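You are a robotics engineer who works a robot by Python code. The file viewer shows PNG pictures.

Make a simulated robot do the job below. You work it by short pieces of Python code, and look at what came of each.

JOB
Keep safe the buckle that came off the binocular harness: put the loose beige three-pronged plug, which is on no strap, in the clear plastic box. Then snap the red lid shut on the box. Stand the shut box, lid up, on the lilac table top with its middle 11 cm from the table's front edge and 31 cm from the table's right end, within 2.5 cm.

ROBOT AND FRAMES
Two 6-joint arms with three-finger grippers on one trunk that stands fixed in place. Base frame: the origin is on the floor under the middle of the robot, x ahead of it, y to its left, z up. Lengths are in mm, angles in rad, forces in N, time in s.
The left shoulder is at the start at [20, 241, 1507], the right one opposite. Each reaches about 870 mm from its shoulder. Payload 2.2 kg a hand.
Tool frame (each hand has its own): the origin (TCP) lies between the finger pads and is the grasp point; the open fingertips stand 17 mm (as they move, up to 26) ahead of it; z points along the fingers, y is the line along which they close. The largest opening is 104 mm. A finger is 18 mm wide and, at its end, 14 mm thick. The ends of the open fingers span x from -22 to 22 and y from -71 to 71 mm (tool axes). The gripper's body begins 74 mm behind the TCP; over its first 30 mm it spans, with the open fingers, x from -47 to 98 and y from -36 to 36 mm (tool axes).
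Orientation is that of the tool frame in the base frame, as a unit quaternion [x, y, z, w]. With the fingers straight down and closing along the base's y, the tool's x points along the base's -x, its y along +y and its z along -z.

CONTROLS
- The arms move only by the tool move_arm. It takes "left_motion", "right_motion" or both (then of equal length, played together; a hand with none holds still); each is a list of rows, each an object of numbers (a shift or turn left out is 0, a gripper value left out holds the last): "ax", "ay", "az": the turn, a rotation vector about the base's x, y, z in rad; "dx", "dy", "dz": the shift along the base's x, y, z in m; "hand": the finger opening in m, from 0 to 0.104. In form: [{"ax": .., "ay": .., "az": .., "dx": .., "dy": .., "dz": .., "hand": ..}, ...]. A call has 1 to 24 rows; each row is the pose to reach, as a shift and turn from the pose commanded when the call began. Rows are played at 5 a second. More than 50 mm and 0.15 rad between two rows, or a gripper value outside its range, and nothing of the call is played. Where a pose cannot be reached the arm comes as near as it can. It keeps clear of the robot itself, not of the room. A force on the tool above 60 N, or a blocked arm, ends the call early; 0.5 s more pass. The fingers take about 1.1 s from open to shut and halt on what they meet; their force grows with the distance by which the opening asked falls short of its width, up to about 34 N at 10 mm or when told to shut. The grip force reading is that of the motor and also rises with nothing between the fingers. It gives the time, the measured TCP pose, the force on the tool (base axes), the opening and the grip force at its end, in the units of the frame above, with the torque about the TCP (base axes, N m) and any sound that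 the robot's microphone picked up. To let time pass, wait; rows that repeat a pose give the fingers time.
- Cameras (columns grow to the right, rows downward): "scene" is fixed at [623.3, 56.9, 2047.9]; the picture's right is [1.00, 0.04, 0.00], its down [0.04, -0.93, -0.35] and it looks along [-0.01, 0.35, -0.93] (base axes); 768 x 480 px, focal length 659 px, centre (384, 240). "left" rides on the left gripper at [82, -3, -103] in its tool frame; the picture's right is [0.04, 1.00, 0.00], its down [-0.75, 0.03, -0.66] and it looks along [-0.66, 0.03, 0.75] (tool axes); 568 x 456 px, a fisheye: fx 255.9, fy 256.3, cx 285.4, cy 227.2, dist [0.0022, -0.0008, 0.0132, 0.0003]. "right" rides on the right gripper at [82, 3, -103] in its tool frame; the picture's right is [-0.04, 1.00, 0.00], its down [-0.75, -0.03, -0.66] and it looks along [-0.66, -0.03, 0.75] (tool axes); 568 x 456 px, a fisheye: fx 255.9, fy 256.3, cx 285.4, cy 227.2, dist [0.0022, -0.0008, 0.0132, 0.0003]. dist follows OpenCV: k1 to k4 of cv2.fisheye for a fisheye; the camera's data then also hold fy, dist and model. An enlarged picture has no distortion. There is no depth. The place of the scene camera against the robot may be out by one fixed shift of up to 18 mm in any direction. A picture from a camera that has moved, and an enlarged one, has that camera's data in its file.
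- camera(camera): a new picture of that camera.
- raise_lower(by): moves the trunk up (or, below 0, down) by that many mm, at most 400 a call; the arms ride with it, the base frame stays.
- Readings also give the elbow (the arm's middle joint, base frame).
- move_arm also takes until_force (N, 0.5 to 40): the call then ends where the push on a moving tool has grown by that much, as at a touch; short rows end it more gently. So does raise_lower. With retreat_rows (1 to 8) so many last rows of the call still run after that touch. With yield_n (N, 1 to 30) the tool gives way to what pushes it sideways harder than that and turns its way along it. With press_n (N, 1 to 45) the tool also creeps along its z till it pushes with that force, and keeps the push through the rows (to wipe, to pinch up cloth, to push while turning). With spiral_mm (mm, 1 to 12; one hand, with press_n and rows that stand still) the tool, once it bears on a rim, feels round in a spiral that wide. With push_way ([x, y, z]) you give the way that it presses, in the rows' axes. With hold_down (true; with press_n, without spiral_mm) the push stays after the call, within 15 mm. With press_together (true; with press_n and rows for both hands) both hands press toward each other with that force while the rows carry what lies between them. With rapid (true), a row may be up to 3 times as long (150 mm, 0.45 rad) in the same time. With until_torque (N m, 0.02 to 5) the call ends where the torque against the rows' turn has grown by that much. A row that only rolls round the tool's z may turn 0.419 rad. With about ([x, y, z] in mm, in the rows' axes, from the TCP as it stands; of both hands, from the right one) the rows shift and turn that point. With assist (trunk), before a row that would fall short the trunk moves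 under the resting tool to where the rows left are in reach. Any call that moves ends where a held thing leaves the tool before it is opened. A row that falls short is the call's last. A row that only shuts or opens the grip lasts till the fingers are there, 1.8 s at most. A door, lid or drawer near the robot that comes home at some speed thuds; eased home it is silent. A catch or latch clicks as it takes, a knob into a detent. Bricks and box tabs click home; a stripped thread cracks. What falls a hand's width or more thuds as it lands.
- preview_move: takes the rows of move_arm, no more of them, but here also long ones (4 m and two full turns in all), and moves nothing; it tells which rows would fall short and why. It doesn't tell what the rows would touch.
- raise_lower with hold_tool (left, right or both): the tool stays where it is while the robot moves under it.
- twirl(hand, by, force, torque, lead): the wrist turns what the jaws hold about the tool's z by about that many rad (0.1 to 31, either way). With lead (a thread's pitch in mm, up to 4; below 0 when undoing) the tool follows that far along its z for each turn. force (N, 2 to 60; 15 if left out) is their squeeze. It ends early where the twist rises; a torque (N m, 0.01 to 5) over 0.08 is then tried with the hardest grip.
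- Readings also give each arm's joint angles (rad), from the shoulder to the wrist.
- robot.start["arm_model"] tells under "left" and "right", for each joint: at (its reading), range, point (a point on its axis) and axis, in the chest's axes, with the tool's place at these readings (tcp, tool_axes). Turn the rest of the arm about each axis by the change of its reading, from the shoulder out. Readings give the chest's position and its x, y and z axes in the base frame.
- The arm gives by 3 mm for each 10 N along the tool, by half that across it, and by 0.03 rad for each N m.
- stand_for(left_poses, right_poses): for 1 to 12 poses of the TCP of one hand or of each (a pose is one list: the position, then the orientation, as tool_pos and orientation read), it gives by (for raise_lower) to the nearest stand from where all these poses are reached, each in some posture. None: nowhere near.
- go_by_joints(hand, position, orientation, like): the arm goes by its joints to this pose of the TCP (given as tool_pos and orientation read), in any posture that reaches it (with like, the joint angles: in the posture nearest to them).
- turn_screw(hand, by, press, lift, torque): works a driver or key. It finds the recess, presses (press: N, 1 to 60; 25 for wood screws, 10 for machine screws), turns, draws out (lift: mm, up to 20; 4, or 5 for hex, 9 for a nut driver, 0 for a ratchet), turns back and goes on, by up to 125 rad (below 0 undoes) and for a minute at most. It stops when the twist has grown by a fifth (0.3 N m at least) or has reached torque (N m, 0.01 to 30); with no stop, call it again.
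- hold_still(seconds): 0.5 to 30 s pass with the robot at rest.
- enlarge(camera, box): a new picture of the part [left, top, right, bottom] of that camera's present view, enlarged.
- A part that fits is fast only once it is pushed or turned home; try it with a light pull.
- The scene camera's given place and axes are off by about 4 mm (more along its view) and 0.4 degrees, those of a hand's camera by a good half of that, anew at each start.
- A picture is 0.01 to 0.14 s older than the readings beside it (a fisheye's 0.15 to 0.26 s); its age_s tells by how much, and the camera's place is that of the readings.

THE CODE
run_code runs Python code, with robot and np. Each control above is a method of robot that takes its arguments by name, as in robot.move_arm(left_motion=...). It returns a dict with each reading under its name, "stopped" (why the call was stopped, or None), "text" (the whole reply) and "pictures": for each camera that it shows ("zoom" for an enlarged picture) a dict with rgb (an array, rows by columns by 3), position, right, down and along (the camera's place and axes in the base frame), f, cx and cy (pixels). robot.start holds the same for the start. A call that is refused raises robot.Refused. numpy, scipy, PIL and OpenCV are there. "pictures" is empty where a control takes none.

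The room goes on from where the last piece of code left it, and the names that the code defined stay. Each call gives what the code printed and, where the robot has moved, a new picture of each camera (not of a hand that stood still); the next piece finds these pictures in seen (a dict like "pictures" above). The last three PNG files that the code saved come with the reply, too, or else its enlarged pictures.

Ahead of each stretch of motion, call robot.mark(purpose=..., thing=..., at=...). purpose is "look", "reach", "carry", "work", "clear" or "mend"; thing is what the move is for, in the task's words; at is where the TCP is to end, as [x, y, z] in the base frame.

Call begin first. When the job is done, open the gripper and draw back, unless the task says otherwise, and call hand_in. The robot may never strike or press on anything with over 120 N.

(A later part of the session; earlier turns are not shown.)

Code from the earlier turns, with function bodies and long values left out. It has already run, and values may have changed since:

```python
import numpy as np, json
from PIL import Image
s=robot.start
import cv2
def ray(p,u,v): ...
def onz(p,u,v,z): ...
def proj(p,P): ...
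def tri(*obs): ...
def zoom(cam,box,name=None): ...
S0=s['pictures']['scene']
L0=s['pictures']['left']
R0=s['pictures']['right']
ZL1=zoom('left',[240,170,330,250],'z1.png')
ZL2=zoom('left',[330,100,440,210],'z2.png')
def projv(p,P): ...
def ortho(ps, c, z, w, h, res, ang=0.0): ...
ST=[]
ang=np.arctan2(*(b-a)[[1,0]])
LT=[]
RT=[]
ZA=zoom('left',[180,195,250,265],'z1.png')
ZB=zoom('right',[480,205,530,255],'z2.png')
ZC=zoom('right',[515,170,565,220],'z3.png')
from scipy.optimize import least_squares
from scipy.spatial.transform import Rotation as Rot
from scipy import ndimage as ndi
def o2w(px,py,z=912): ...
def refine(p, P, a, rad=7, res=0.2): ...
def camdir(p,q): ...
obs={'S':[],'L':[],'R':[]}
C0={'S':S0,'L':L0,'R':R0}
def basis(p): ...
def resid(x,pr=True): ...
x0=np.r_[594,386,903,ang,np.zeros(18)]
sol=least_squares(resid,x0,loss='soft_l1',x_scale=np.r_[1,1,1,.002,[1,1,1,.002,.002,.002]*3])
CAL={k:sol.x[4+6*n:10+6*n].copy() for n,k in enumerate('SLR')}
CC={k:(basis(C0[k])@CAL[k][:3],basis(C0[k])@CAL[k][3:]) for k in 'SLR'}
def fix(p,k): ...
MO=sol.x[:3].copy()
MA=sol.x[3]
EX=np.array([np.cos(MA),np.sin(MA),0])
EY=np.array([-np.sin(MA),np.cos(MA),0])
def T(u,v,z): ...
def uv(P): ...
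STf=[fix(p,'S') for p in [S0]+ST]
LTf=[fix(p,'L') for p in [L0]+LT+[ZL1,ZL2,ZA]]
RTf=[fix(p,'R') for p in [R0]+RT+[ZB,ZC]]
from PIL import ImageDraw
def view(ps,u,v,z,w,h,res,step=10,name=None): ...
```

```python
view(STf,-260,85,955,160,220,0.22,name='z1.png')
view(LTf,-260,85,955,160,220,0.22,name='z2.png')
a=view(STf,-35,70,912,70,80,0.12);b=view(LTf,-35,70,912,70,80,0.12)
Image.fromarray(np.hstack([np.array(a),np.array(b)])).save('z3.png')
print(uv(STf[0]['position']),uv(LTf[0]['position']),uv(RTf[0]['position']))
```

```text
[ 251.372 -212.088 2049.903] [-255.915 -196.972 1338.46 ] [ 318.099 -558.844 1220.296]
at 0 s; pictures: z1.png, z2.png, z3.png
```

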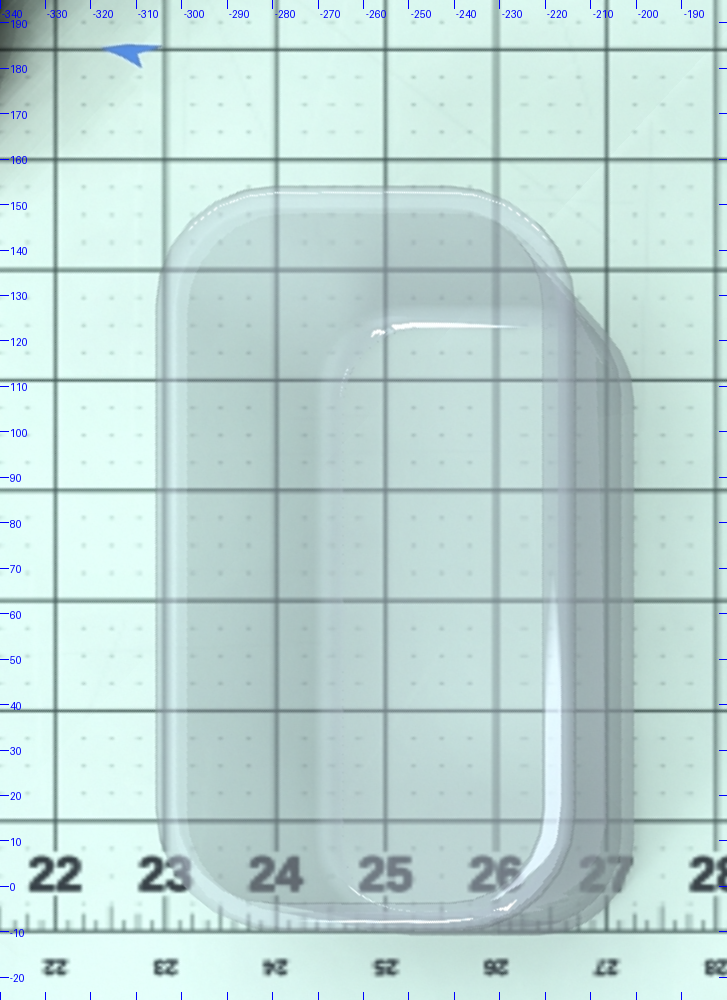

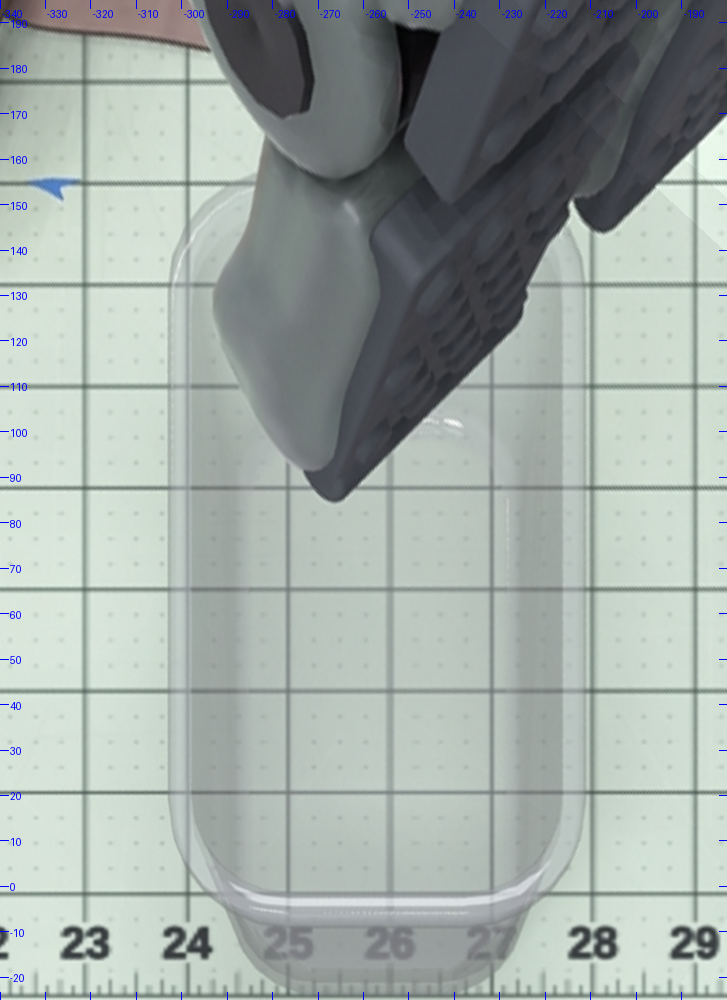

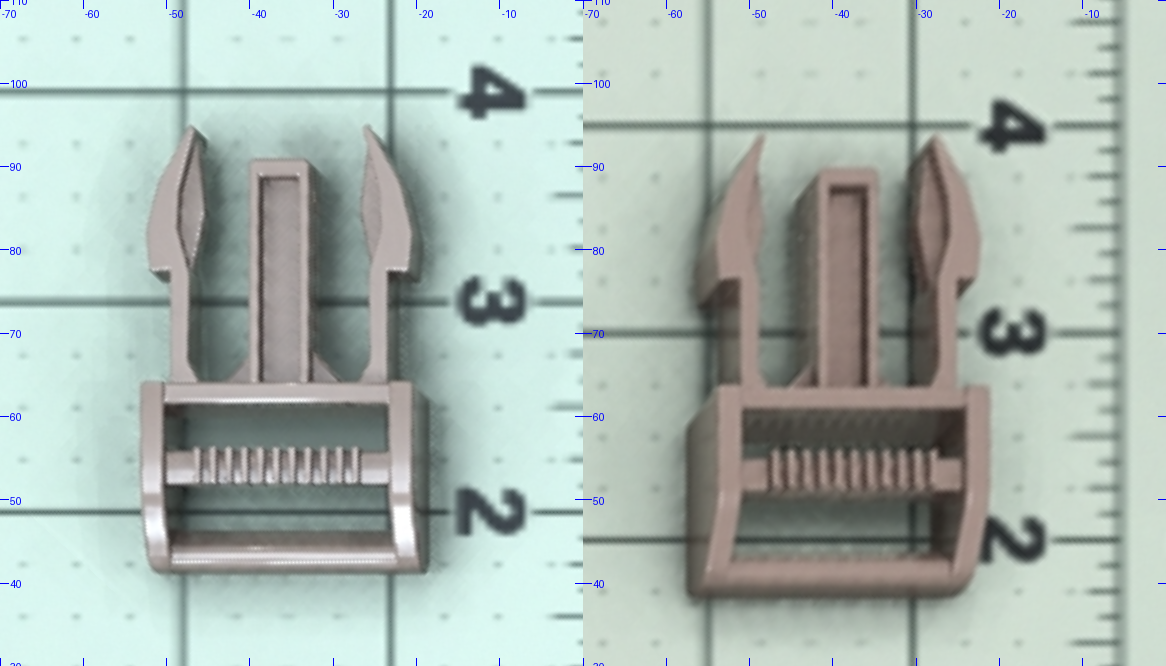

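```python
view(STf,330,40,900,420,300,0.4,step=20,name='z1.png')
def Rtool(psi,tilt=None):
    R=Rot.from_rotvec([0,0,psi])*Rot.from_quat([0,1,0,0])
    if tilt is not None: R=Rot.from_rotvec(tilt)*R
    return R
def pose(P,R): return [float(x) for x in P]+[float(x) for x in R.as_quat()]
pA=MA+np.pi/2; pB=MA
poses={'plug':pose(T(-37,65,930),Rtool(pA)),'inbox':pose(T(-257,71,935),Rtool(pB)),'lid':pose(T(151,-35,925),Rtool(pB)),'lidup':pose(T(151,-35,1020),Rtool(pB)),'onbox':pose(T(-257,71,965),Rtool(pA)),'tgtA':pose(T(177,44,965),Rtool(pA)),'tgtB':pose(T(177,44,965),Rtool(pB)),'tgtup':pose(T(177,44,1050),Rtool(pA))}
for k,p in poses.items():
    r=robot.stand_for(left_poses=[p]); print(k,np.round(p[:3]),r['text'])
print(robot.stand_for(left_poses=list(poses.values())))
```

```text
plug [621. 456. 930.] by: -300.0
inbox [469. 615. 935.] by: -400.0
lid [684. 253. 925.] by: None
lidup [ 684.  253. 1020.] by: None
onbox [469. 615. 965.] by: -400.0
tgtA [759. 290. 965.] by: None
tgtB [759. 290. 965.] by: None
tgtup [ 759.  290. 1050.] by: None
{'stopped': None, 'text': 'by: None', 'by': None, 'pictures': {}}
at 0 s; pictures: scene, z1.png
```

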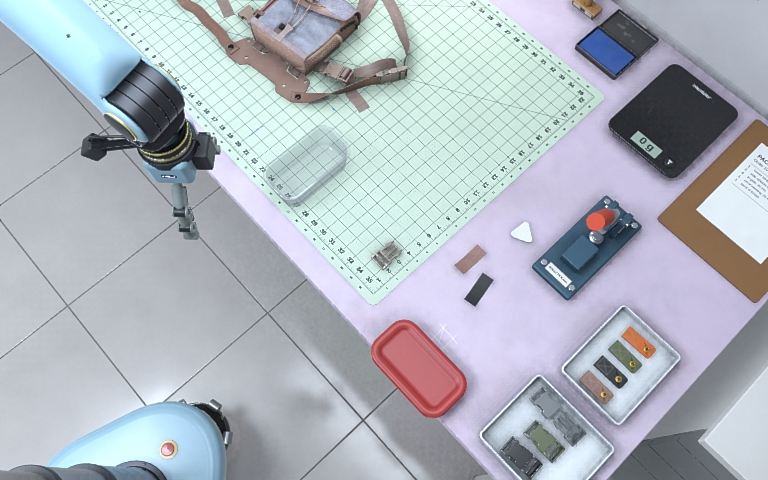

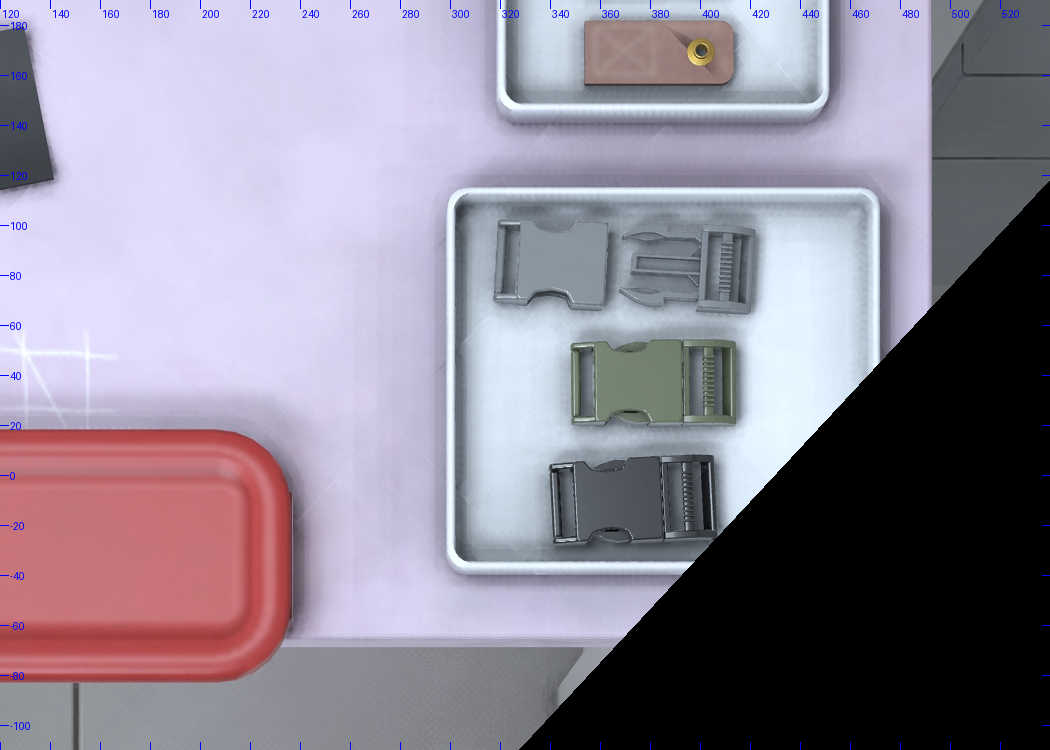

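```python
FA=fix(zoom('left',[130,170,240,300]),'L');FB=fix(zoom('left',[350,155,460,285]),'L')
def toolplane(ps,tcp,R,x,y0,y1,z0,z1,res=0.15,name=None):
    M=R.as_matrix(); Y,Z=np.meshgrid(np.arange(y0,y1,res),np.arange(z1,z0,-res))
    P=np.array(tcp)+x*M[:,0]+Y[...,None]*M[:,1]+Z[...,None]*M[:,2]
    out=np.zeros(P.shape,np.uint8)
    for p in ps:
        q=projv(p,P).astype(np.float32);hh,ww=p['rgb'].shape[:2]
        m=(q[...,0]>=1)&(q[...,0]<=ww-2)&(q[...,1]>=1)&(q[...,1]<=hh-2)
        im=cv2.remap(np.ascontiguousarray(p['rgb']),q[...,0]-.5,q[...,1]-.5,cv2.INTER_LINEAR);out[m]=im[m]
    im=Image.fromarray(out);d=ImageDraw.Draw(im)
    for a in range(int(np.ceil(y0/10))*10,y1,10):
        d.line([(a-y0)/res,0,(a-y0)/res,im.size[1]],fill=(255,255,0));d.text(((a-y0)/res+2,2),str(a),fill=(255,0,0))
    for b in range(int(np.ceil(z0/10))*10,z1,10):
        d.line([0,(z1-b)/res,im.size[0],(z1-b)/res],fill=(255,255,0));d.text((2,(z1-b)/res+2),str(b),fill=(255,0,0))
    if name: im.save(name)
    return im
Rq=Rot.from_quat(s['left_orientation'])
a=toolplane([LTf[0],FA],s['left_tool_pos'],Rq,9,-85,-15,-70,35);b=toolplane([LTf[0],FB],s['left_tool_pos'],Rq,22,15,85,-70,35)
Image.fromarray(np.hstack([np.array(a),np.array(b)])).save('z1.png')
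zoom('scene',[70,110,230,250],'z2.png');
```

```text
at 0 s; pictures: z1.png, z2.png
```

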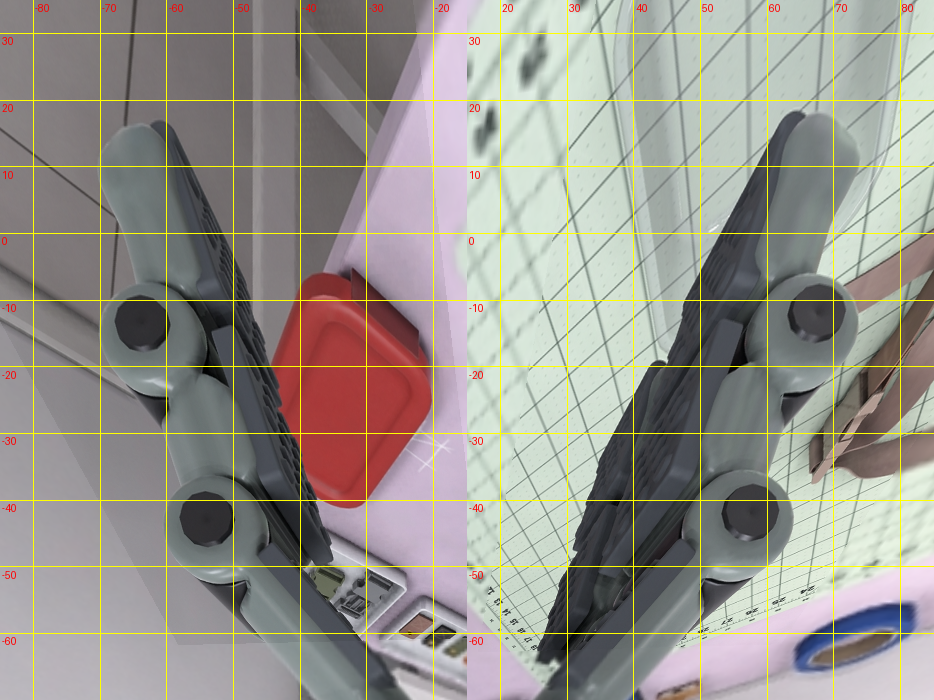

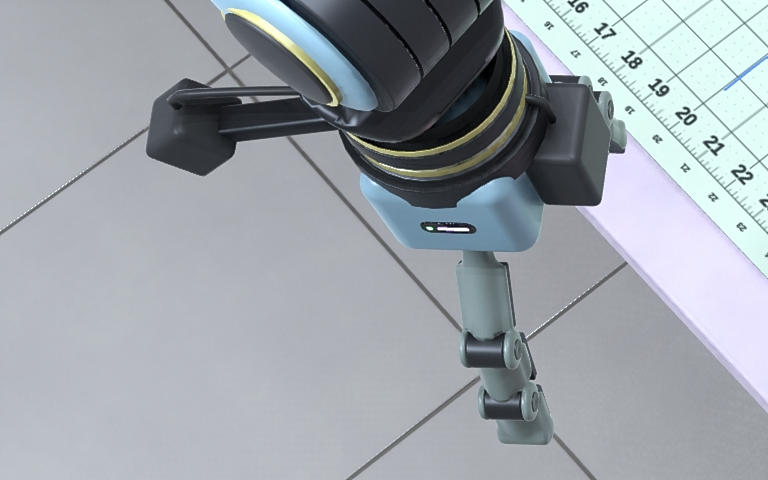

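```python
AM=s['arm_model']['left']
q0=np.array(AM['at']);PT=np.array(AM['point']);AX=np.array(AM['axis']);RG=np.array(AM['range'])
def fk(q,chest):
    R=np.eye(3);t=np.zeros(3);pts=[]
    for i in range(7):
        pts.append(R@PT[i]+t+chest)
        if i==2: continue
        Ri=Rot.from_rotvec(AX[i]/np.linalg.norm(AX[i])*(q[i]-q0[i])).as_matrix()
        t=R@(PT[i]-Ri@PT[i])+t;R=R@Ri
    return R@np.array(AM['tcp'])+t+chest,R@np.array(AM['tool_axes']).T,pts
idx=[0,1,3,4,5,6]
def ik(P,R,dz,seed):
    chest=np.array([0.3,-0.3,1507.5+dz]);M=R.as_matrix()
    def f(x):
        q=np.zeros(7);q[idx]=x;p,r,_=fk(q,chest)
        return np.r_[p-P,200*Rot.from_matrix(r@M.T).as_rotvec()]
    so=least_squares(f,np.clip(np.array(seed)[idx],RG[idx,0]+1e-3,RG[idx,1]-1e-3),bounds=(RG[idx,0],RG[idx,1]))
    q=np.zeros(7);q[idx]=so.x
    return q,np.linalg.norm(so.fun),fk(q,chest)[2][3]
def Rt(psi,th): # yaw psi, fingers leaning by th toward the side away from the camera
    return Rot.from_rotvec([0,0,psi])*Rot.from_rotvec([0,-th,0])*Rot.from_quat([0,1,0,0])
print(Rt(0,0.5).as_matrix())
seed=[1.0,0.3,0,1.0,0,-1.7,0]
D=np.radians
for dz in (-200,-250,-300,-350):
    print('dz',dz)
    for k,P,R in [('plug',T(-37,65,929),Rt(pA,0)),('plug5',T(-37,65,929),Rt(pA,D(5))),('plugup',T(-37,65,1010),Rt(pA,0)),('overbox',T(-257,71,1010),Rt(pB,0)),('inbox',T(-257,71,935),Rt(pB,0)),('lid20',T(146,-35,927),Rt(pB,D(20))),('lid30',T(146,-35,927),Rt(pB,D(30))),('onbox30',T(-257,66,965),Rt(pA,D(30))),('onbox20',T(-257,66,965),Rt(pA,D(20))),('tgt30',np.array([758,287,963.]),Rt(0,D(30))),('tgt25',np.array([758,287,963.]),Rt(0,D(25))),('tgt30up',np.array([740,300,1020.]),Rt(0,D(30)))]:
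        q,e,el=ik(P,R,dz,seed);print('  ',k,np.round(q,2),round(e,1),np.round(uv(el)))
```

```text
[[-0.878  0.     0.479]
 [ 0.     1.     0.   ]
 [-0.479  0.    -0.878]]
dz -200
   plug [ 1.12  0.34  0.    0.36  0.15 -1.5   0.47] 0.0 [-176. -216. 1194.]
   plug5 [ 0.96  0.34  0.    0.66  0.15 -1.57  0.52] 0.0 [-191. -232. 1147.]
   plugup [ 1.1   0.36  0.    0.65  0.16 -1.77  0.5 ] 0.0 [-185. -215. 1188.]
   overbox [ 0.66  0.83  0.    1.12  0.66 -1.9  -1.13] 0.0 [-373. -215. 1143.]
   inbox [ 0.59  0.77  0.    1.01  0.63 -1.73 -1.16] 0.0 [-366. -227. 1121.]
   lid20 [ 0.94  0.11  0.    0.72  0.33 -1.43 -0.87] 0.0 [-131. -279. 1130.]
   lid30 [ 0.83  0.16  0.    0.87  0.51 -1.37 -0.9 ] 0.0 [-159. -283. 1100.]
   onbox30 [ 0.13  0.96  0.    1.61  0.59 -1.37  0.84] 0.0 [-472. -273. 1118.]
   onbox20 [ 0.27  0.92  0.    1.48  0.68 -1.52  0.7 ] 0.0 [-445. -258. 1116.]
   tgt30 [ 1.07  0.07  0.    0.51  0.07 -1.07 -0.07] 0.0 [-106. -272. 1172.]
   tgt25 [ 1.25  0.07  0.    0.18  0.06 -0.99 -0.08] 3.9 [ -92. -259. 1228.]
   tgt30up [ 0.99  0.1   0.    0.86  0.1  -1.33 -0.07] 0.0 [-123. -274. 1146.]
dz -250
   plug [ 1.08  0.35  0.    0.58  0.16 -1.69  0.5 ] 0.0 [-184. -217. 1133.]
   plug5 [ 0.98  0.35  0.    0.78  0.15 -1.71  0.53] 0.0 [-194. -228. 1102.]
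   plugup [ 1.15  0.37  0.    0.71  0.15 -1.88  0.5 ] 0.0 [-182. -210. 1154.]
   overbox [ 0.74  0.85  0.    1.16  0.66 -2.   -1.12] 0.0 [-369. -205. 1111.]
   inbox [ 0.63  0.81  0.    1.09  0.65 -1.84 -1.13] 0.0 [-372. -219. 1085.]
   lid20 [ 0.95  0.12  0.    0.84  0.33 -1.56 -0.83] 0.0 [-131. -276. 1085.]
   lid30 [ 0.85  0.17  0.    0.98  0.51 -1.49 -0.84] 0.0 [-158. -278. 1057.]
   onbox30 [ 0.16  1.05  0.    1.68  0.67 -1.45  0.86] 0.0 [-482. -259. 1095.]
   onbox20 [ 0.32  0.98  0.    1.54  0.74 -1.61  0.72] 0.0 [-451. -247. 1087.]
   tgt30 [ 1.07  0.08  0.    0.67  0.07 -1.22 -0.06] 0.0 [-107. -271. 1122.]
   tgt25 [ 1.21  0.07  0.    0.42  0.06 -1.2  -0.07] 0.0 [ -95. -261. 1166.]
   tgt30up [ 1.04  0.11  0.    0.91  0.09 -1.44 -0.07] 0.0 [-118. -267. 1112.]
dz -300
   plug [ 1.11  0.36  0.    0.68  0.16 -1.82  0.5 ] 0.0 [-184. -213. 1093.]
   plug5 [ 1.02  0.36  0.    0.85  0.15 -1.82  0.53] 0.0 [-192. -222. 1066.]
   plugup [ 1.23  0.37  0.    0.72  0.13 -1.96  0.49] 0.0 [-178. -205. 1128.]
   overbox [ 0.74  0.92  0.    1.25  0.77 -2.01 -1.07] 19.4 [-390. -203. 1075.]
   inbox [ 0.7   0.84  0.    1.14  0.66 -1.95 -1.12] 0.0 [-372. -210. 1052.]
   lid20 [ 0.99  0.12  0.    0.92  0.33 -1.68 -0.8 ] 0.0 [-127. -270. 1048.]
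   lid30 [ 0.89  0.17  0.    1.06  0.51 -1.6  -0.79] 0.0 [-153. -271. 1020.]
   onbox30 [ 0.23  1.12  0.    1.71  0.75 -1.53  0.87] 0.0 [-485. -247. 1070.]
   onbox20 [ 0.4   1.03  0.    1.57  0.78 -1.71  0.72] 0.0 [-450. -235. 1056.]
   tgt30 [ 1.11  0.08  0.    0.75  0.07 -1.34 -0.06] 0.0 [-104. -267. 1085.]
   tgt25 [ 1.23  0.07  0.    0.54  0.05 -1.34 -0.06] 0.0 [ -94. -259. 1122.]
   tgt30up [ 1.11  0.11  0.    0.93  0.09 -1.53 -0.06] 0.0 [-111. -260. 1085.]
dz -350
   plug [ 1.18  0.37  0.    0.72  0.15 -1.92  0.5 ] 0.0 [-181. -208. 1062.]
   plug5 [ 1.09  0.36  0.    0.88  0.13 -1.92  0.52] 0.0 [-187. -215. 1037.]
   plugup [ 1.35  0.36  0.    0.64  0.09 -2.01  0.47] 2.6 [-170. -200. 1117.]
   overbox [ 0.75  1.    0.    1.33  0.88 -2.01 -1.01] 37.3 [-411. -202. 1043.]
   inbox [ 0.74  0.88  0.    1.2   0.71 -2.01 -1.1 ] 9.7 [-379. -204. 1018.]
   lid20 [ 1.06  0.12  0.    0.96  0.33 -1.78 -0.77] 0.0 [-120. -263. 1017.]
   lid30 [ 0.96  0.18  0.    1.1   0.51 -1.7  -0.75] 0.0 [-146. -262.  988.]
   onbox30 [ 0.33  1.16  0.    1.73  0.79 -1.63  0.85] 0.0 [-481. -236. 1037.]
   onbox20 [ 0.51  1.04  0.    1.58  0.79 -1.83  0.7 ] 0.0 [-441. -223. 1021.]
   tgt30 [ 1.18  0.08  0.    0.78  0.06 -1.43 -0.06] 0.0 [ -99. -262. 1055.]
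   tgt25 [ 1.29  0.07  0.    0.58  0.05 -1.43 -0.06] 0.0 [ -91. -256. 1092.]
   tgt30up [ 1.2   0.11  0.    0.92  0.08 -1.6  -0.06] 0.0 [-104. -254. 1063.]
at 0 s; pictures: none, as the robot has not moved
```

```python
P1=T(-37.2,64,1005+250); R1=Rt(pA,0)
q1,e,el=ik(P1,R1,0,seed);print(q1,e)
qs=np.array(s['left_joint angles'])
for t in np.linspace(0,1,11):
    p,r,pts=fk(qs+(q1-qs)*t,np.array([0.3,-0.3,1507.5])); print(round(t,1),np.round(p),np.round(r[:,2],2),np.round(pts[3]))
print(robot.stand_for(left_poses=[pose(P1,R1)])['text'])
for k,P,R in [('lid',T(146,-35,927),Rt(pB,D(26))),('onbox',T(-257,66,965),Rt(pA,D(26))),('tgt',np.array([758,287,963.]),Rt(0,D(26))),('tgt30',np.array([758,287,963.]),Rt(0,D(30)))]:
    print(k,robot.stand_for(left_poses=[pose(P,R)])['text'])
```

```text
[ 1.136  0.365  0.     0.718  0.159 -1.877  0.504] 1.176660443119099e-12
0.0 [ 363.  425. 1236.] [ 0. -0. -1.] [ 144.  526. 1657.]
0.1 [ 415.  497. 1276.] [ 0.19  0.07 -0.98] [  98.  555. 1625.]
0.2 [ 443.  570. 1309.] [ 0.33  0.15 -0.93] [  65.  575. 1579.]
0.3 [ 454.  637. 1326.] [ 0.4   0.23 -0.89] [  51.  583. 1525.]
0.4 [ 457.  687. 1321.] [ 0.42  0.28 -0.86] [  56.  581. 1469.]
0.5 [ 462.  713. 1297.] [ 0.39  0.29 -0.87] [  79.  568. 1418.]
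0.6 [ 479.  711. 1264.] [ 0.34  0.26 -0.9 ] [ 119.  544. 1378.]
0.7 [ 508.  680. 1233.] [ 0.28  0.18 -0.94] [ 170.  510. 1355.]
0.8 [ 547.  622. 1217.] [ 0.2   0.1  -0.98] [ 226.  468. 1351.]
0.9 [ 588.  544. 1224.] [ 0.1   0.03 -0.99] [ 279.  419. 1367.]
1.0 [ 621.  456. 1255.] [ 0. -0. -1.] [ 323.  363. 1400.]
by: None
lid by: -400.0
onbox by: -200.0
tgt by: -500.0
tgt30 by: -500.0
at 0 s; pictures: scene
```

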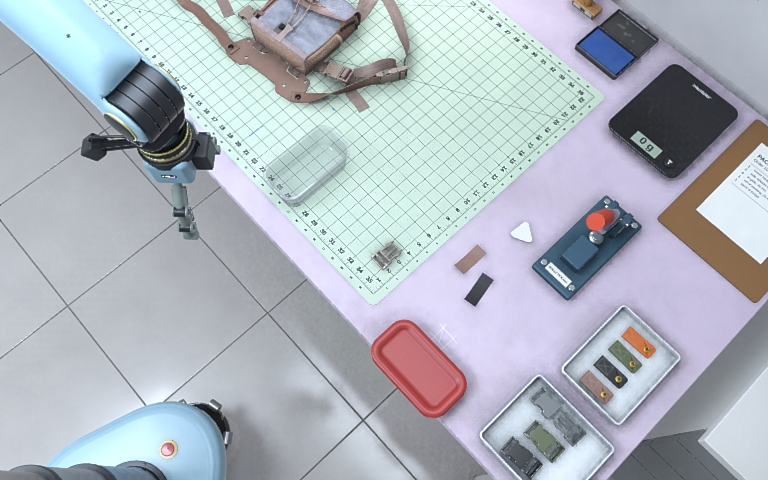

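```python
def row(P,R,P0,R0,hand=None):
    d=(np.array(P)-P0)/1000; a=(R*R0.inv()).as_rotvec()
    r=dict(dx=float(d[0]),dy=float(d[1]),dz=float(d[2]),ax=float(a[0]),ay=float(a[1]),az=float(a[2]))
    if hand is not None: r['hand']=float(hand)/1000
    return r
Pc=np.array(s['left_tool_pos']);Rc=Rot.from_quat(s['left_orientation'])
print(robot.preview_move(left_motion=[row(P1,R1,Pc,Rc)])['text'])
print(robot.preview_move(left_motion=[row(T(146,-35,927),Rt(pB,D(26)),Pc,Rc)])['text'])
print(robot.preview_move(left_motion=[row(np.array([758,287,963.]),Rt(0,D(26)),Pc,Rc)])['text'])
for z in (1450,1250,1150,1050,950,850):
    out=[]
    for x in (640,680,720,740,760,780,800,830):
        out.append(robot.stand_for(left_poses=[pose([x,260,z],Rt(0,D(30)))])['by'])
    print(z,out)
```

```text
left hand would fall short: row 1 (row 1: joint 2 at its end (1 is at the shoulder); short by 142.0 mm and 0.436 rad; another posture of the arm reaches the last pose; with assist the robot looks for a place from which the rows are in reach)
left hand would fall short: row 1 (row 1: joint 2 at its end (1 is at the shoulder); short by 365.0 mm and 0.681 rad; the last pose is in reach with the trunk moved by -100.0 mm; with assist the robot looks for a place from which the rows are in reach)
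left hand would fall short: row 1 (row 1: joint 2 at its end (1 is at the shoulder); short by 400.0 mm and 0.349 rad; the last pose is in reach with the trunk moved by -200.0 mm; with assist the robot looks for a place from which the rows are in reach)
1450 [None, 0.0, 0.0, 0.0, None, None, None, None]
1250 [0.0, 0.0, 0.0, 0.0, None, None, None, None]
1150 [-100.0, -200.0, -200.0, -200.0, -200.0, None, None, None]
1050 [-200.0, -300.0, -300.0, -300.0, -300.0, None, None, None]
950 [-300.0, -400.0, -500.0, -500.0, -500.0, -500.0, None, None]
850 [-300.0, -400.0, -500.0, -500.0, -600.0, -600.0, -600.0, None]
at 0 s; pictures: scene
```

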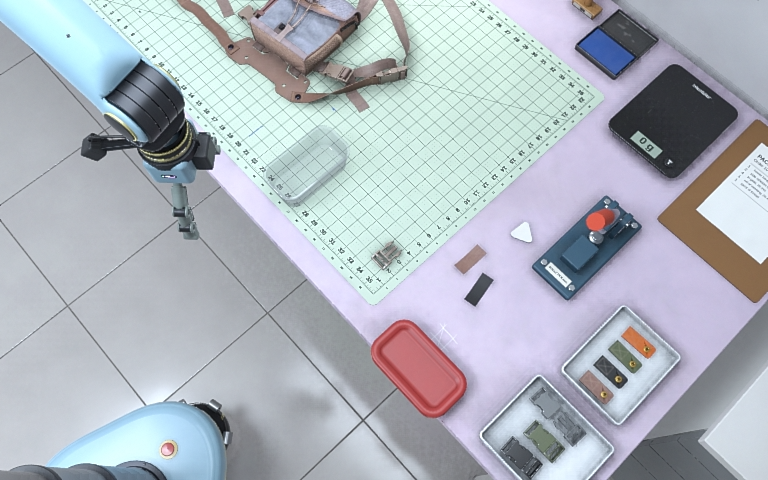

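```python
def show(r):
    print(r['text'])
P1=T(-37.2,64,1005+260)
q1,e,el=ik(P1,R1,0,seed)
robot.mark(purpose='reach',thing='loose beige three-pronged plug',at=[float(x) for x in T(-37.2,64,1005)])
try:
    r=robot.go_by_joints(hand='left',position=[float(x) for x in P1],orientation=[float(x) for x in R1.as_quat()],like=[float(x) for x in q1]); show(r)
    if r['stopped'] is None and np.linalg.norm(np.array(r['left_tool_pos'])-P1)<10:
        r=robot.raise_lower(by=-260); show(r)
except robot.Refused as e: print('refused',e)
```

```text
time: 3.9
left_tool_pos: [620.6, 454.8, 1264.7]
left_orientation: [-0.383, 0.924, 0.0, 0.001]
left_contact_force: [0.7, -0.1, 0.7]
left_torque: [0.0, 0.02, -0.02]
left_opening: 104.0
left_finger_force: 0.1
left_joint angles: [1.143, 0.367, 0.0, 0.738, 0.157, -1.899, 0.501]
left_elbow: [322.6, 363.8, 1404.5]
right_tool_pos: [515.4, -242.2, 1118.3]
right_orientation: [0.0, 1.0, 0.0, 0.0]
right_contact_force: [-0.1, -0.3, 0.2]
right_torque: [0.02, -0.03, 0.0]
right_opening: 104.0
right_finger_force: 0.2
right_joint angles: [0.513, 0.0, 0.0, 1.496, -0.002, -2.007, 0.0]
right_elbow: [215.3, -240.5, 1222.3]
trunk travel left (down, up): [-699.0, 43.0]
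chest position: [0.4, -0.5, 1507.4]
chest axes: [[1.0, 0.0, -0.0009], [0.0, 1.0, 0.0], [0.0009, 0.0, 1.0]]
time: 7.8
left_tool_pos: [621.1, 455.8, 1004.8]
left_orientation: [-0.386, 0.923, 0.0, 0.0]
left_contact_force: [1.2, 0.2, -0.1]
left_torque: [0.01, 0.02, 0.0]
left_opening: 104.0
left_finger_force: 0.1
left_joint angles: [1.133, 0.38, 0.0, 0.829, 0.183, -1.946, 0.52]
left_elbow: [327.5, 367.6, 1130.1]
right_tool_pos: [513.3, -240.4, 844.7]
right_orientation: [0.0, 1.0, -0.001, -0.01]
right_contact_force: [-0.1, -0.5, 0.9]
right_torque: [0.02, 0.0, -0.01]
right_opening: 104.0
right_finger_force: 0.1
right_joint angles: [0.513, -0.002, 0.0, 1.511, -0.003, -2.005, 0.0]
right_elbow: [214.5, -244.7, 956.5]
trunk travel left (down, up): [-439.0, 303.0]
chest position: [10.5, 0.3, 1249.0]
chest axes: [[0.9993, 0.0, -0.0384], [0.0, 1.0, -0.0001], [0.0384, 0.0001, 0.9993]]
at 8 s; pictures: scene, right, left
```

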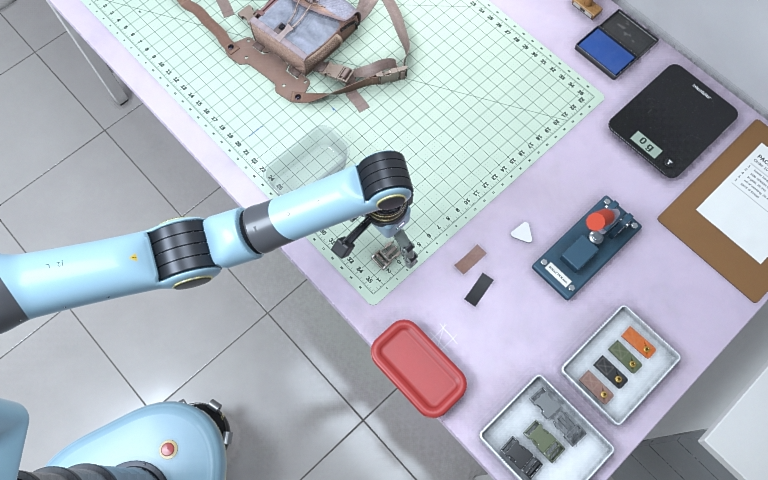

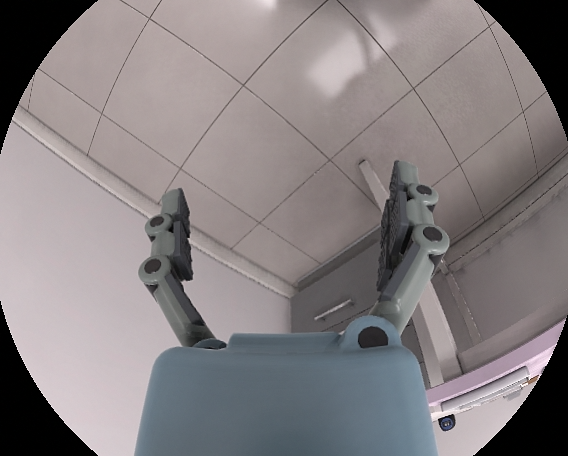

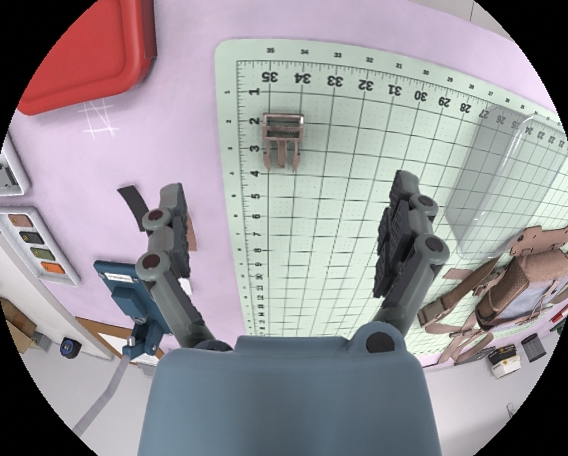

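```python
L1=robot.camera(camera='left')['pictures']['left']
L1T=[zoom('left',b) for b in ([220,50,370,200],[220,170,370,320],[330,50,480,200],[430,90,568,270],[10,0,170,130])]
L1f=[fix(p,'L') for p in [L1]+L1T]
def gridobs(tiles,irange,jrange,skip=lambda i,j:False):
    o=[];offs=[]
    for i in irange:
        for j in jrange:
            if skip(i,j): continue
            P=T(25.4*i,25.4*j,MO[2])
            for p in tiles:
                q=projv(p,P); hh,ww=p['rgb'].shape[:2]
                if not(25<q[0]<ww-25 and 25<q[1]<hh-25): continue
                q=refine(p,P,MA)
                if q is not None:
                    o.append((i,j,camdir(p,q))); offs.append(np.r_[i,j,(uv(onz(p,*q,MO[2]))-uv(P))[:2]]); break
    return o,np.array(offs)
o1,offs=gridobs(L1f[1:],range(-8,0),range(1,12),lambda i,j:i>=-2 and j<=4)
print(len(o1));print(np.round(offs[::3],1))
view(L1f,-35,70,912,70,80,0.12,name='z1.png')
view(L1f,-260,75,960,140,200,0.22,name='z2.png');
```

```text
60
[[-8.   1.   3.  -1.8]
 [-8.   4.   3.1 -2.2]
 [-7.   3.   3.2 -2.2]
 [-6.   3.   2.8 -2.2]
 [-6.  11.   3.1 -3.6]
 [-5.   3.   2.8 -2.2]
 [-5.   6.   2.9 -2.8]
 [-5.   9.   3.  -3.3]
 [-4.   1.   2.7 -2. ]
 [-4.   4.   2.8 -2.4]
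 [-4.   7.   2.8 -2.9]
 [-4.  10.   2.9 -3.4]
 [-3.   2.   2.3 -2.2]
 [-3.   5.   2.4 -2.7]
 [-3.   8.   2.5 -3.2]
 [-3.  11.   2.6 -3.7]
 [-2.   7.   2.6 -3. ]
 [-2.  10.   2.7 -3.6]
 [-1.   6.   2.2 -2.9]
 [-1.   9.   2.3 -3.5]]
at 8 s; pictures: z1.png, z2.png
```

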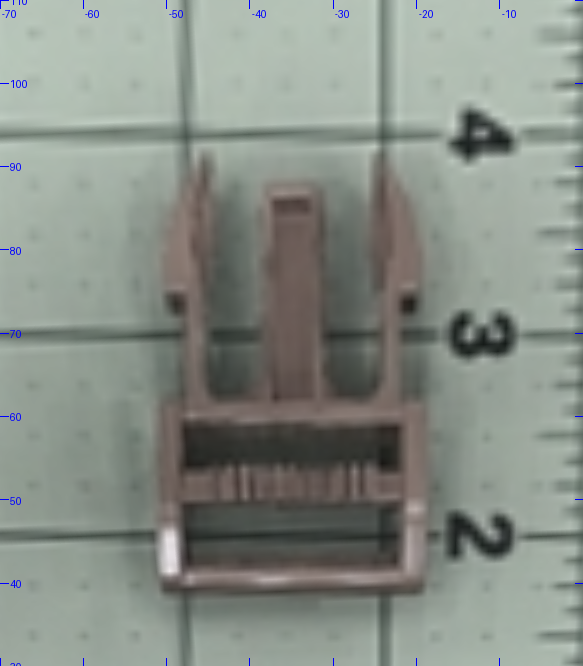

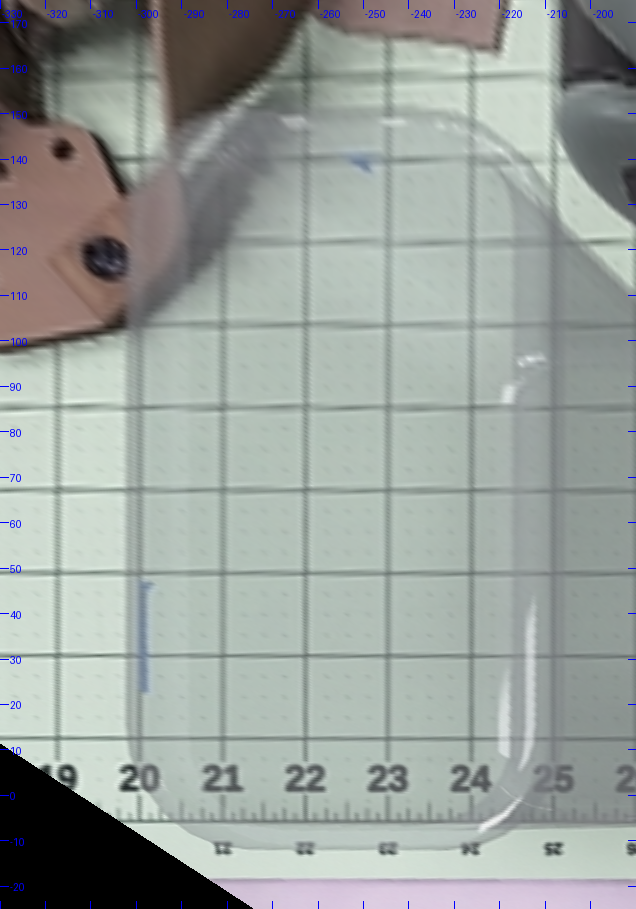

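```python
VIEWS=[('S',S0,obs['S']),('L',L0,obs['L']),('R',R0,obs['R']),('L',L1,o1)]
def bundle():
    global MO,MA,EX,EY,CC,VN
    nv=len(VIEWS)
    arr=[(np.array([[i,j] for i,j,c in o],float),np.array([c/np.linalg.norm(c) for i,j,c in o])) for k,p,o in VIEWS]
    def res(x,pr=True):
        mx,my,mz,ma=x[:4]; r=[]
        ex=np.array([np.cos(ma),np.sin(ma),0]);ey=np.array([-np.sin(ma),np.cos(ma),0])
        for n,(k,p,o) in enumerate(VIEWS):
            m='SLR'.index(k); d=x[4+6*m:10+6*m]+x[22+6*n:28+6*n]; B=basis(p)
            pos=p['position']+B.T@d[:3]; B2=B@Rot.from_rotvec(B.T@d[3:]).as_matrix().T
            ij,c=arr[n]; v=(np.array([mx,my,mz])+25.4*(ij[:,:1]*ex+ij[:,1:]*ey)-pos)@B2.T; v/=np.linalg.norm(v,axis=1)[:,None]
            e=((v-c)/(0.0003 if k=='S' else 0.0007)).ravel(); r.append(np.sign(e)*np.sqrt(2*(np.sqrt(1+e*e)-1)))
            if pr: r.append(x[22+6*n:28+6*n]/np.array([.4,.4,.4,.001,.001,.001]))
        if pr:
            for m,k in enumerate('SLR'):
                d=x[4+6*m:10+6*m]; r.append(d[:3]/(10 if k=='S' else 2.2)); r.append(d[3:]/(0.005 if k=='S' else 0.004))
        return np.concatenate(r)
    x0=np.r_[MO,MA,np.zeros(18+6*nv)]
    so=least_squares(res,x0,x_scale=np.r_[1,1,1,.002,[1,1,1,.002,.002,.002]*(3+nv)])
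    x=so.x; MO=x[:3].copy();MA=x[3];EX=np.array([np.cos(MA),np.sin(MA),0]);EY=np.array([-np.sin(MA),np.cos(MA),0])
    CC={k:(x[4+6*m:7+6*m],x[7+6*m:10+6*m]) for m,k in enumerate('SLR')}
    VN=x[22:].reshape(-1,6)
    cov=np.linalg.inv(so.jac.T@so.jac)
    print('mat',MO,np.degrees(MA),'sd',np.sqrt(np.diag(cov))[:3]);print(x[4:].reshape(-1,6)*[1,1,1,57.3,57.3,57.3]);print(np.median(abs(res(x,False))))
bundle()
STf=[fix(p,'S') for p in [S0]+ST]; LTf=[fix(p,'L') for p in [L0]+LT]; L1f=[fix(p,'L') for p in [L1]+L1T]
a=view(STf,-35,70,912,70,80,0.12);b=view(L1f,-35,70,912,70,80,0.12)
Image.fromarray(np.hstack([np.array(a),np.array(b)])).save('z1.png')
```

```text
mat [603.904 382.493 901.933] -44.88099070115888 sd [0.969 0.854 1.903]
[[ 8.961  1.737 -2.176 -0.111  0.137 -0.03 ]
 [ 0.02   1.146  0.729  0.024 -0.132  0.056]
 [-0.545  0.655  0.928 -0.062 -0.181  0.103]
 [ 0.014  0.003 -0.003 -0.004  0.005 -0.001]
 [-0.099 -0.322  0.323  0.021 -0.031  0.03 ]
 [-0.018  0.022  0.031 -0.004 -0.011  0.006]
 [ 0.099  0.36  -0.299 -0.019  0.022 -0.026]]
0.08566584822533432
at 8 s; pictures: z1.png
```

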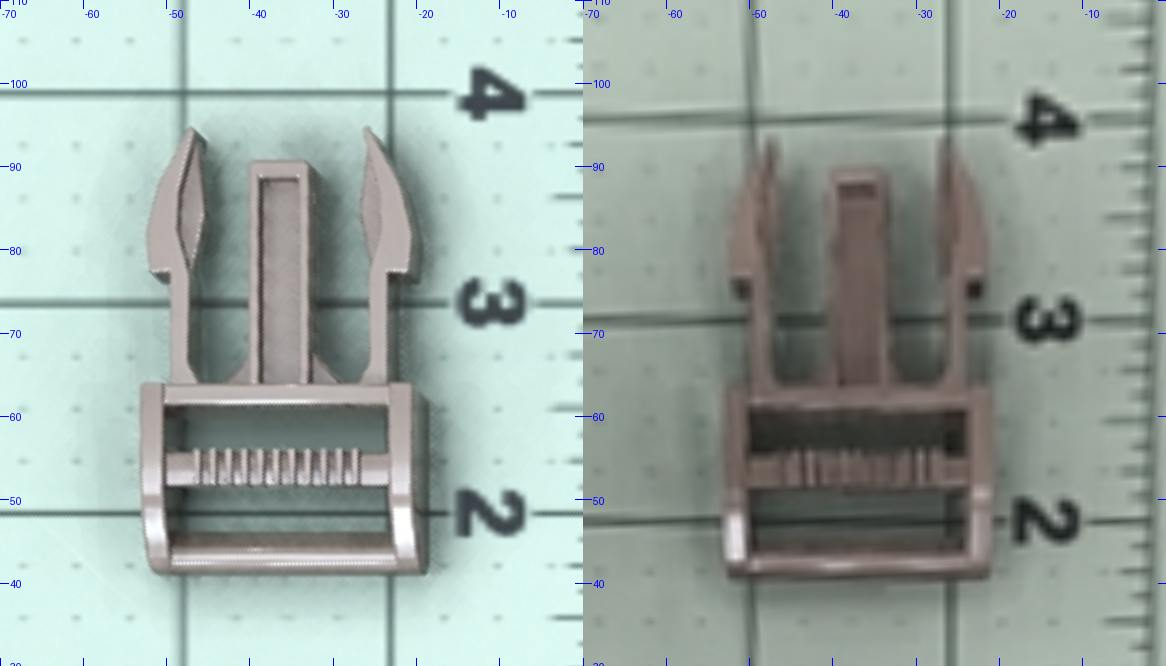

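```python
from scipy.spatial.transform import Slerp
from scipy.interpolate import PchipInterpolator
last=r
def cur(): return np.array(last['left_tool_pos'],float),camR()
def camR():
    return Rot.from_quat(last['left_orientation'])
def brief(r):
    print('t',r['time'],'stopped',r['stopped'],'uvz',np.round(uv(np.array(r['left_tool_pos'])),1),'q',r['left_orientation'],'F',r['left_contact_force'],'M',r['left_torque'],'open',r['left_opening'],'grip',r['left_finger_force'],'J',r['left_joint angles'],'chest',r['chest position'])
    known=('time','left_','right_','trunk','chest')
    for l in r['text'].split('\n'):
        if not l.startswith(known): print('   >>',l)
def mv(rows,**kw):
    global last
    last=robot.move_arm(left_motion=rows,**kw); brief(last); return last
def line(P,R,n,h0=None,h1=None,ease=True):
    P0,R0=cur(); sl=Slerp([0,1],Rot.concatenate([R0,R])); rows=[]
    for i in range(1,n+1):
        t=i/n; t=(0.5*t+0.5*(3*t*t-2*t**3)) if ease else t
        rows.append(row(P0+(np.array(P)-P0)*t,sl(t),P0,R0,None if h1 is None else (h1 if h0 is None else h0+(h1-h0)*t)))
    return rows
pA=MA+np.pi/2;pB=MA
robot.mark(purpose='reach',thing='loose beige three-pronged plug',at=[float(x) for x in T(-37,62,930)])
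mv(line(T(-37,62,938),Rt(pA,0),6,104,50));
```

```text
t 10.1 stopped None uvz [-35.6  61.7 939.3] q [-0.383, 0.924, 0.0, -0.001] F [0.2, -0.3, 0.0] M [0.01, 0.04, -0.03] open 50.2 grip 0.1 J [1.058, 0.363, 0.0, 0.763, 0.192, -1.812, 0.52] chest [10.4, 0.2, 1248.9]
   >> left joints allow a turn about the tool's z of: [3.491, -2.443]
at 10 s; pictures: scene, left
```

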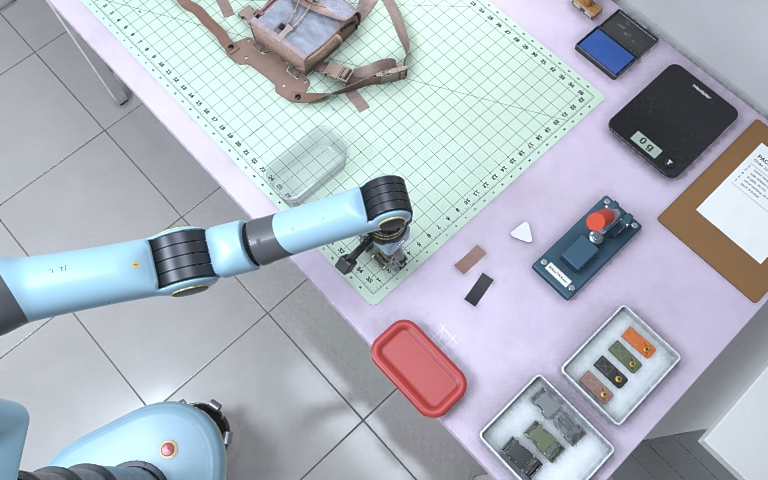

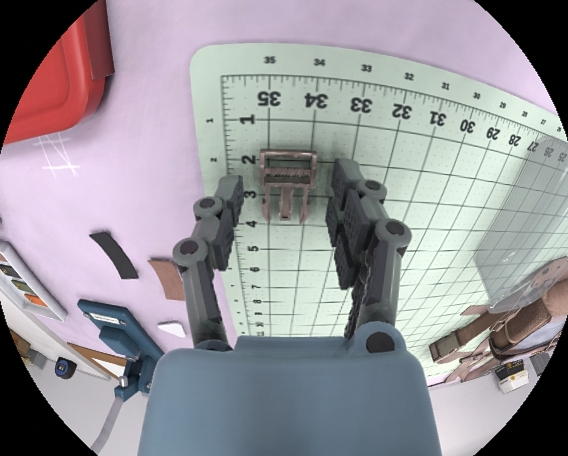

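```python
L2=robot.camera(camera='left')['pictures']['left']
L2T=[zoom('left',b) for b in ([160,130,300,270],[290,130,430,270],[210,40,370,200],[340,50,500,210],[230,210,350,330])]
L2f=[fix(p,'L') for p in [L2]+L2T]
o2,offs=gridobs(L2f[1:],range(-7,0),range(1,10),lambda i,j:(i>=-3 and 2<=j<=4) or (i<=-3 and j>=3))
print(len(o2));print(np.round(offs,1))
VIEWS.append(('L',L2,o2));bundle()
L2f=[fix(p,'L') for p in [L2]+L2T]
Pc,Rc=cur()
a=toolplane(L2f[:2],Pc,Rc,9,-65,5,-70,35);b=toolplane([L2f[0],L2f[2]],Pc,Rc,22,-5,65,-70,35)
Image.fromarray(np.hstack([np.array(a),np.array(b)])).save('z1.png')
view(L2f,-35,70,912,90,80,0.12,name='z2.png');print(uv(Pc))
```

```text
21
[[-7.   1.   0.3 -1.3]
 [-7.   2.   0.2 -1.3]
 [-6.   1.  -0.  -1.2]
 [-6.   2.  -0.1 -1.3]
 [-5.   1.   0.  -1.2]
 [-5.   2.  -0.  -1.2]
 [-4.   1.   0.1 -1.2]
 [-4.   2.   0.  -1.2]
 [-3.   1.  -0.1 -1.1]
 [-2.   1.   0.2 -1.1]
 [-2.   5.   0.1 -0.9]
 [-2.   6.   0.1 -0.9]
 [-2.   7.   0.  -0.9]
 [-2.   8.   0.  -0.9]
 [-2.   9.  -0.  -0.9]
 [-1.   1.   0.  -1. ]
 [-1.   5.  -0.1 -0.9]
 [-1.   6.  -0.1 -0.9]
 [-1.   7.  -0.1 -0.8]
 [-1.   8.  -0.2 -0.8]
 [-1.   9.  -0.2 -0.7]]
mat [604.127 381.869 902.126] -44.89413824929045 sd [0.929 0.776 1.896]
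[[ 9.085  2.26  -2.582 -0.111  0.142 -0.018]
 [-0.666  1.419  0.813  0.026 -0.121  0.099]
 [-0.628  0.674  0.967 -0.071 -0.195  0.12 ]
 [ 0.015  0.004 -0.004 -0.004  0.006 -0.001]
 [-0.12  -0.338  0.294  0.018 -0.034  0.006]
 [-0.021  0.022  0.032 -0.004 -0.012  0.007]
 [ 0.121  0.014 -0.705 -0.015  0.02  -0.052]
 [-0.023  0.371  0.438 -0.002  0.007  0.052]]
0.08942542213177776
[-36.201  61.942 939.3  ]
at 10 s; pictures: z1.png, z2.png
```

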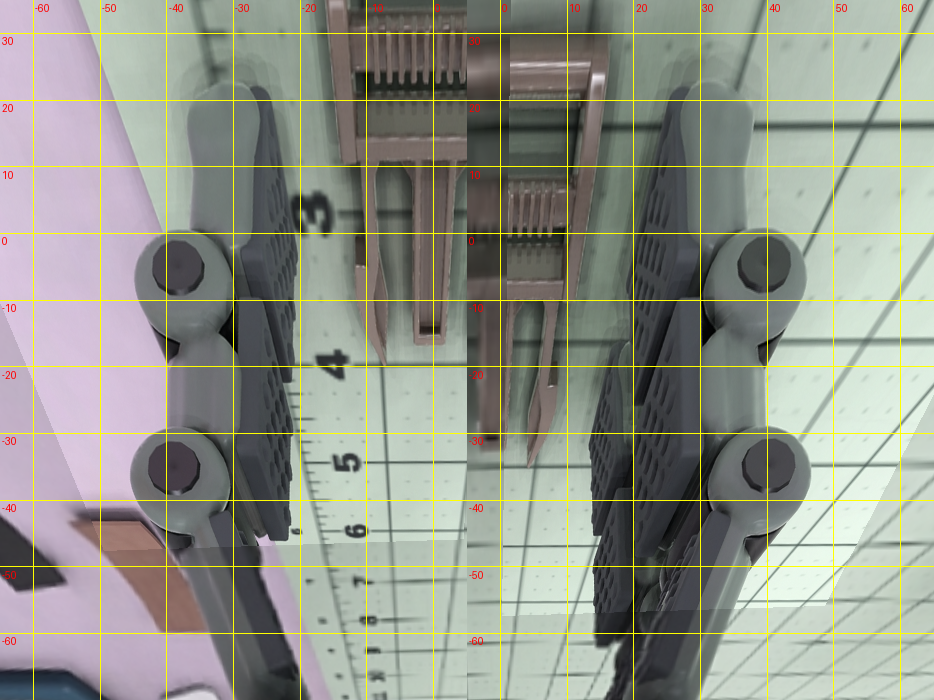

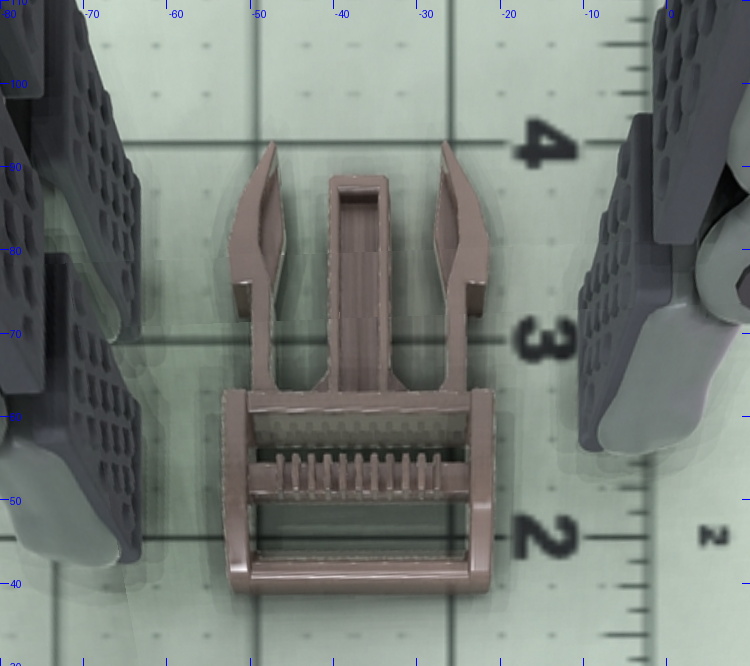

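```python
robot.mark(purpose='reach',thing='loose beige three-pronged plug',at=[float(x) for x in T(-37,60.5,927)])
mv(line(T(-37,60.5,927),Rt(pA,0),3),until_force=4)
if last['stopped'] is None:
    mv([{'hand':0.024}])
```

```text
t 11.0 stopped None uvz [-37.6  58.9 926.3] q [-0.384, 0.923, 0.0, 0.001] F [-0.2, 0.0, 0.8] M [0.01, -0.03, -0.01] open 50.2 grip 0.0 J [1.031, 0.363, 0.0, 0.775, 0.201, -1.791, 0.525] chest [10.2, 0.1, 1248.9]
   >> left joints allow a turn about the tool's z of: [3.491, -2.443]
t 11.8 stopped None uvz [-38.3  60.5 927.2] q [-0.383, 0.924, 0.001, 0.001] F [-1.7, 2.5, 2.7] M [0.02, 0.08, 0.0] open 33.7 grip 30.2 J [1.035, 0.361, 0.0, 0.77, 0.197, -1.791, 0.524] chest [10.0, 0.2, 1248.9]
   >> left joints allow a turn about the tool's z of: [3.491, -2.443]
at 12 s; pictures: scene, left
```

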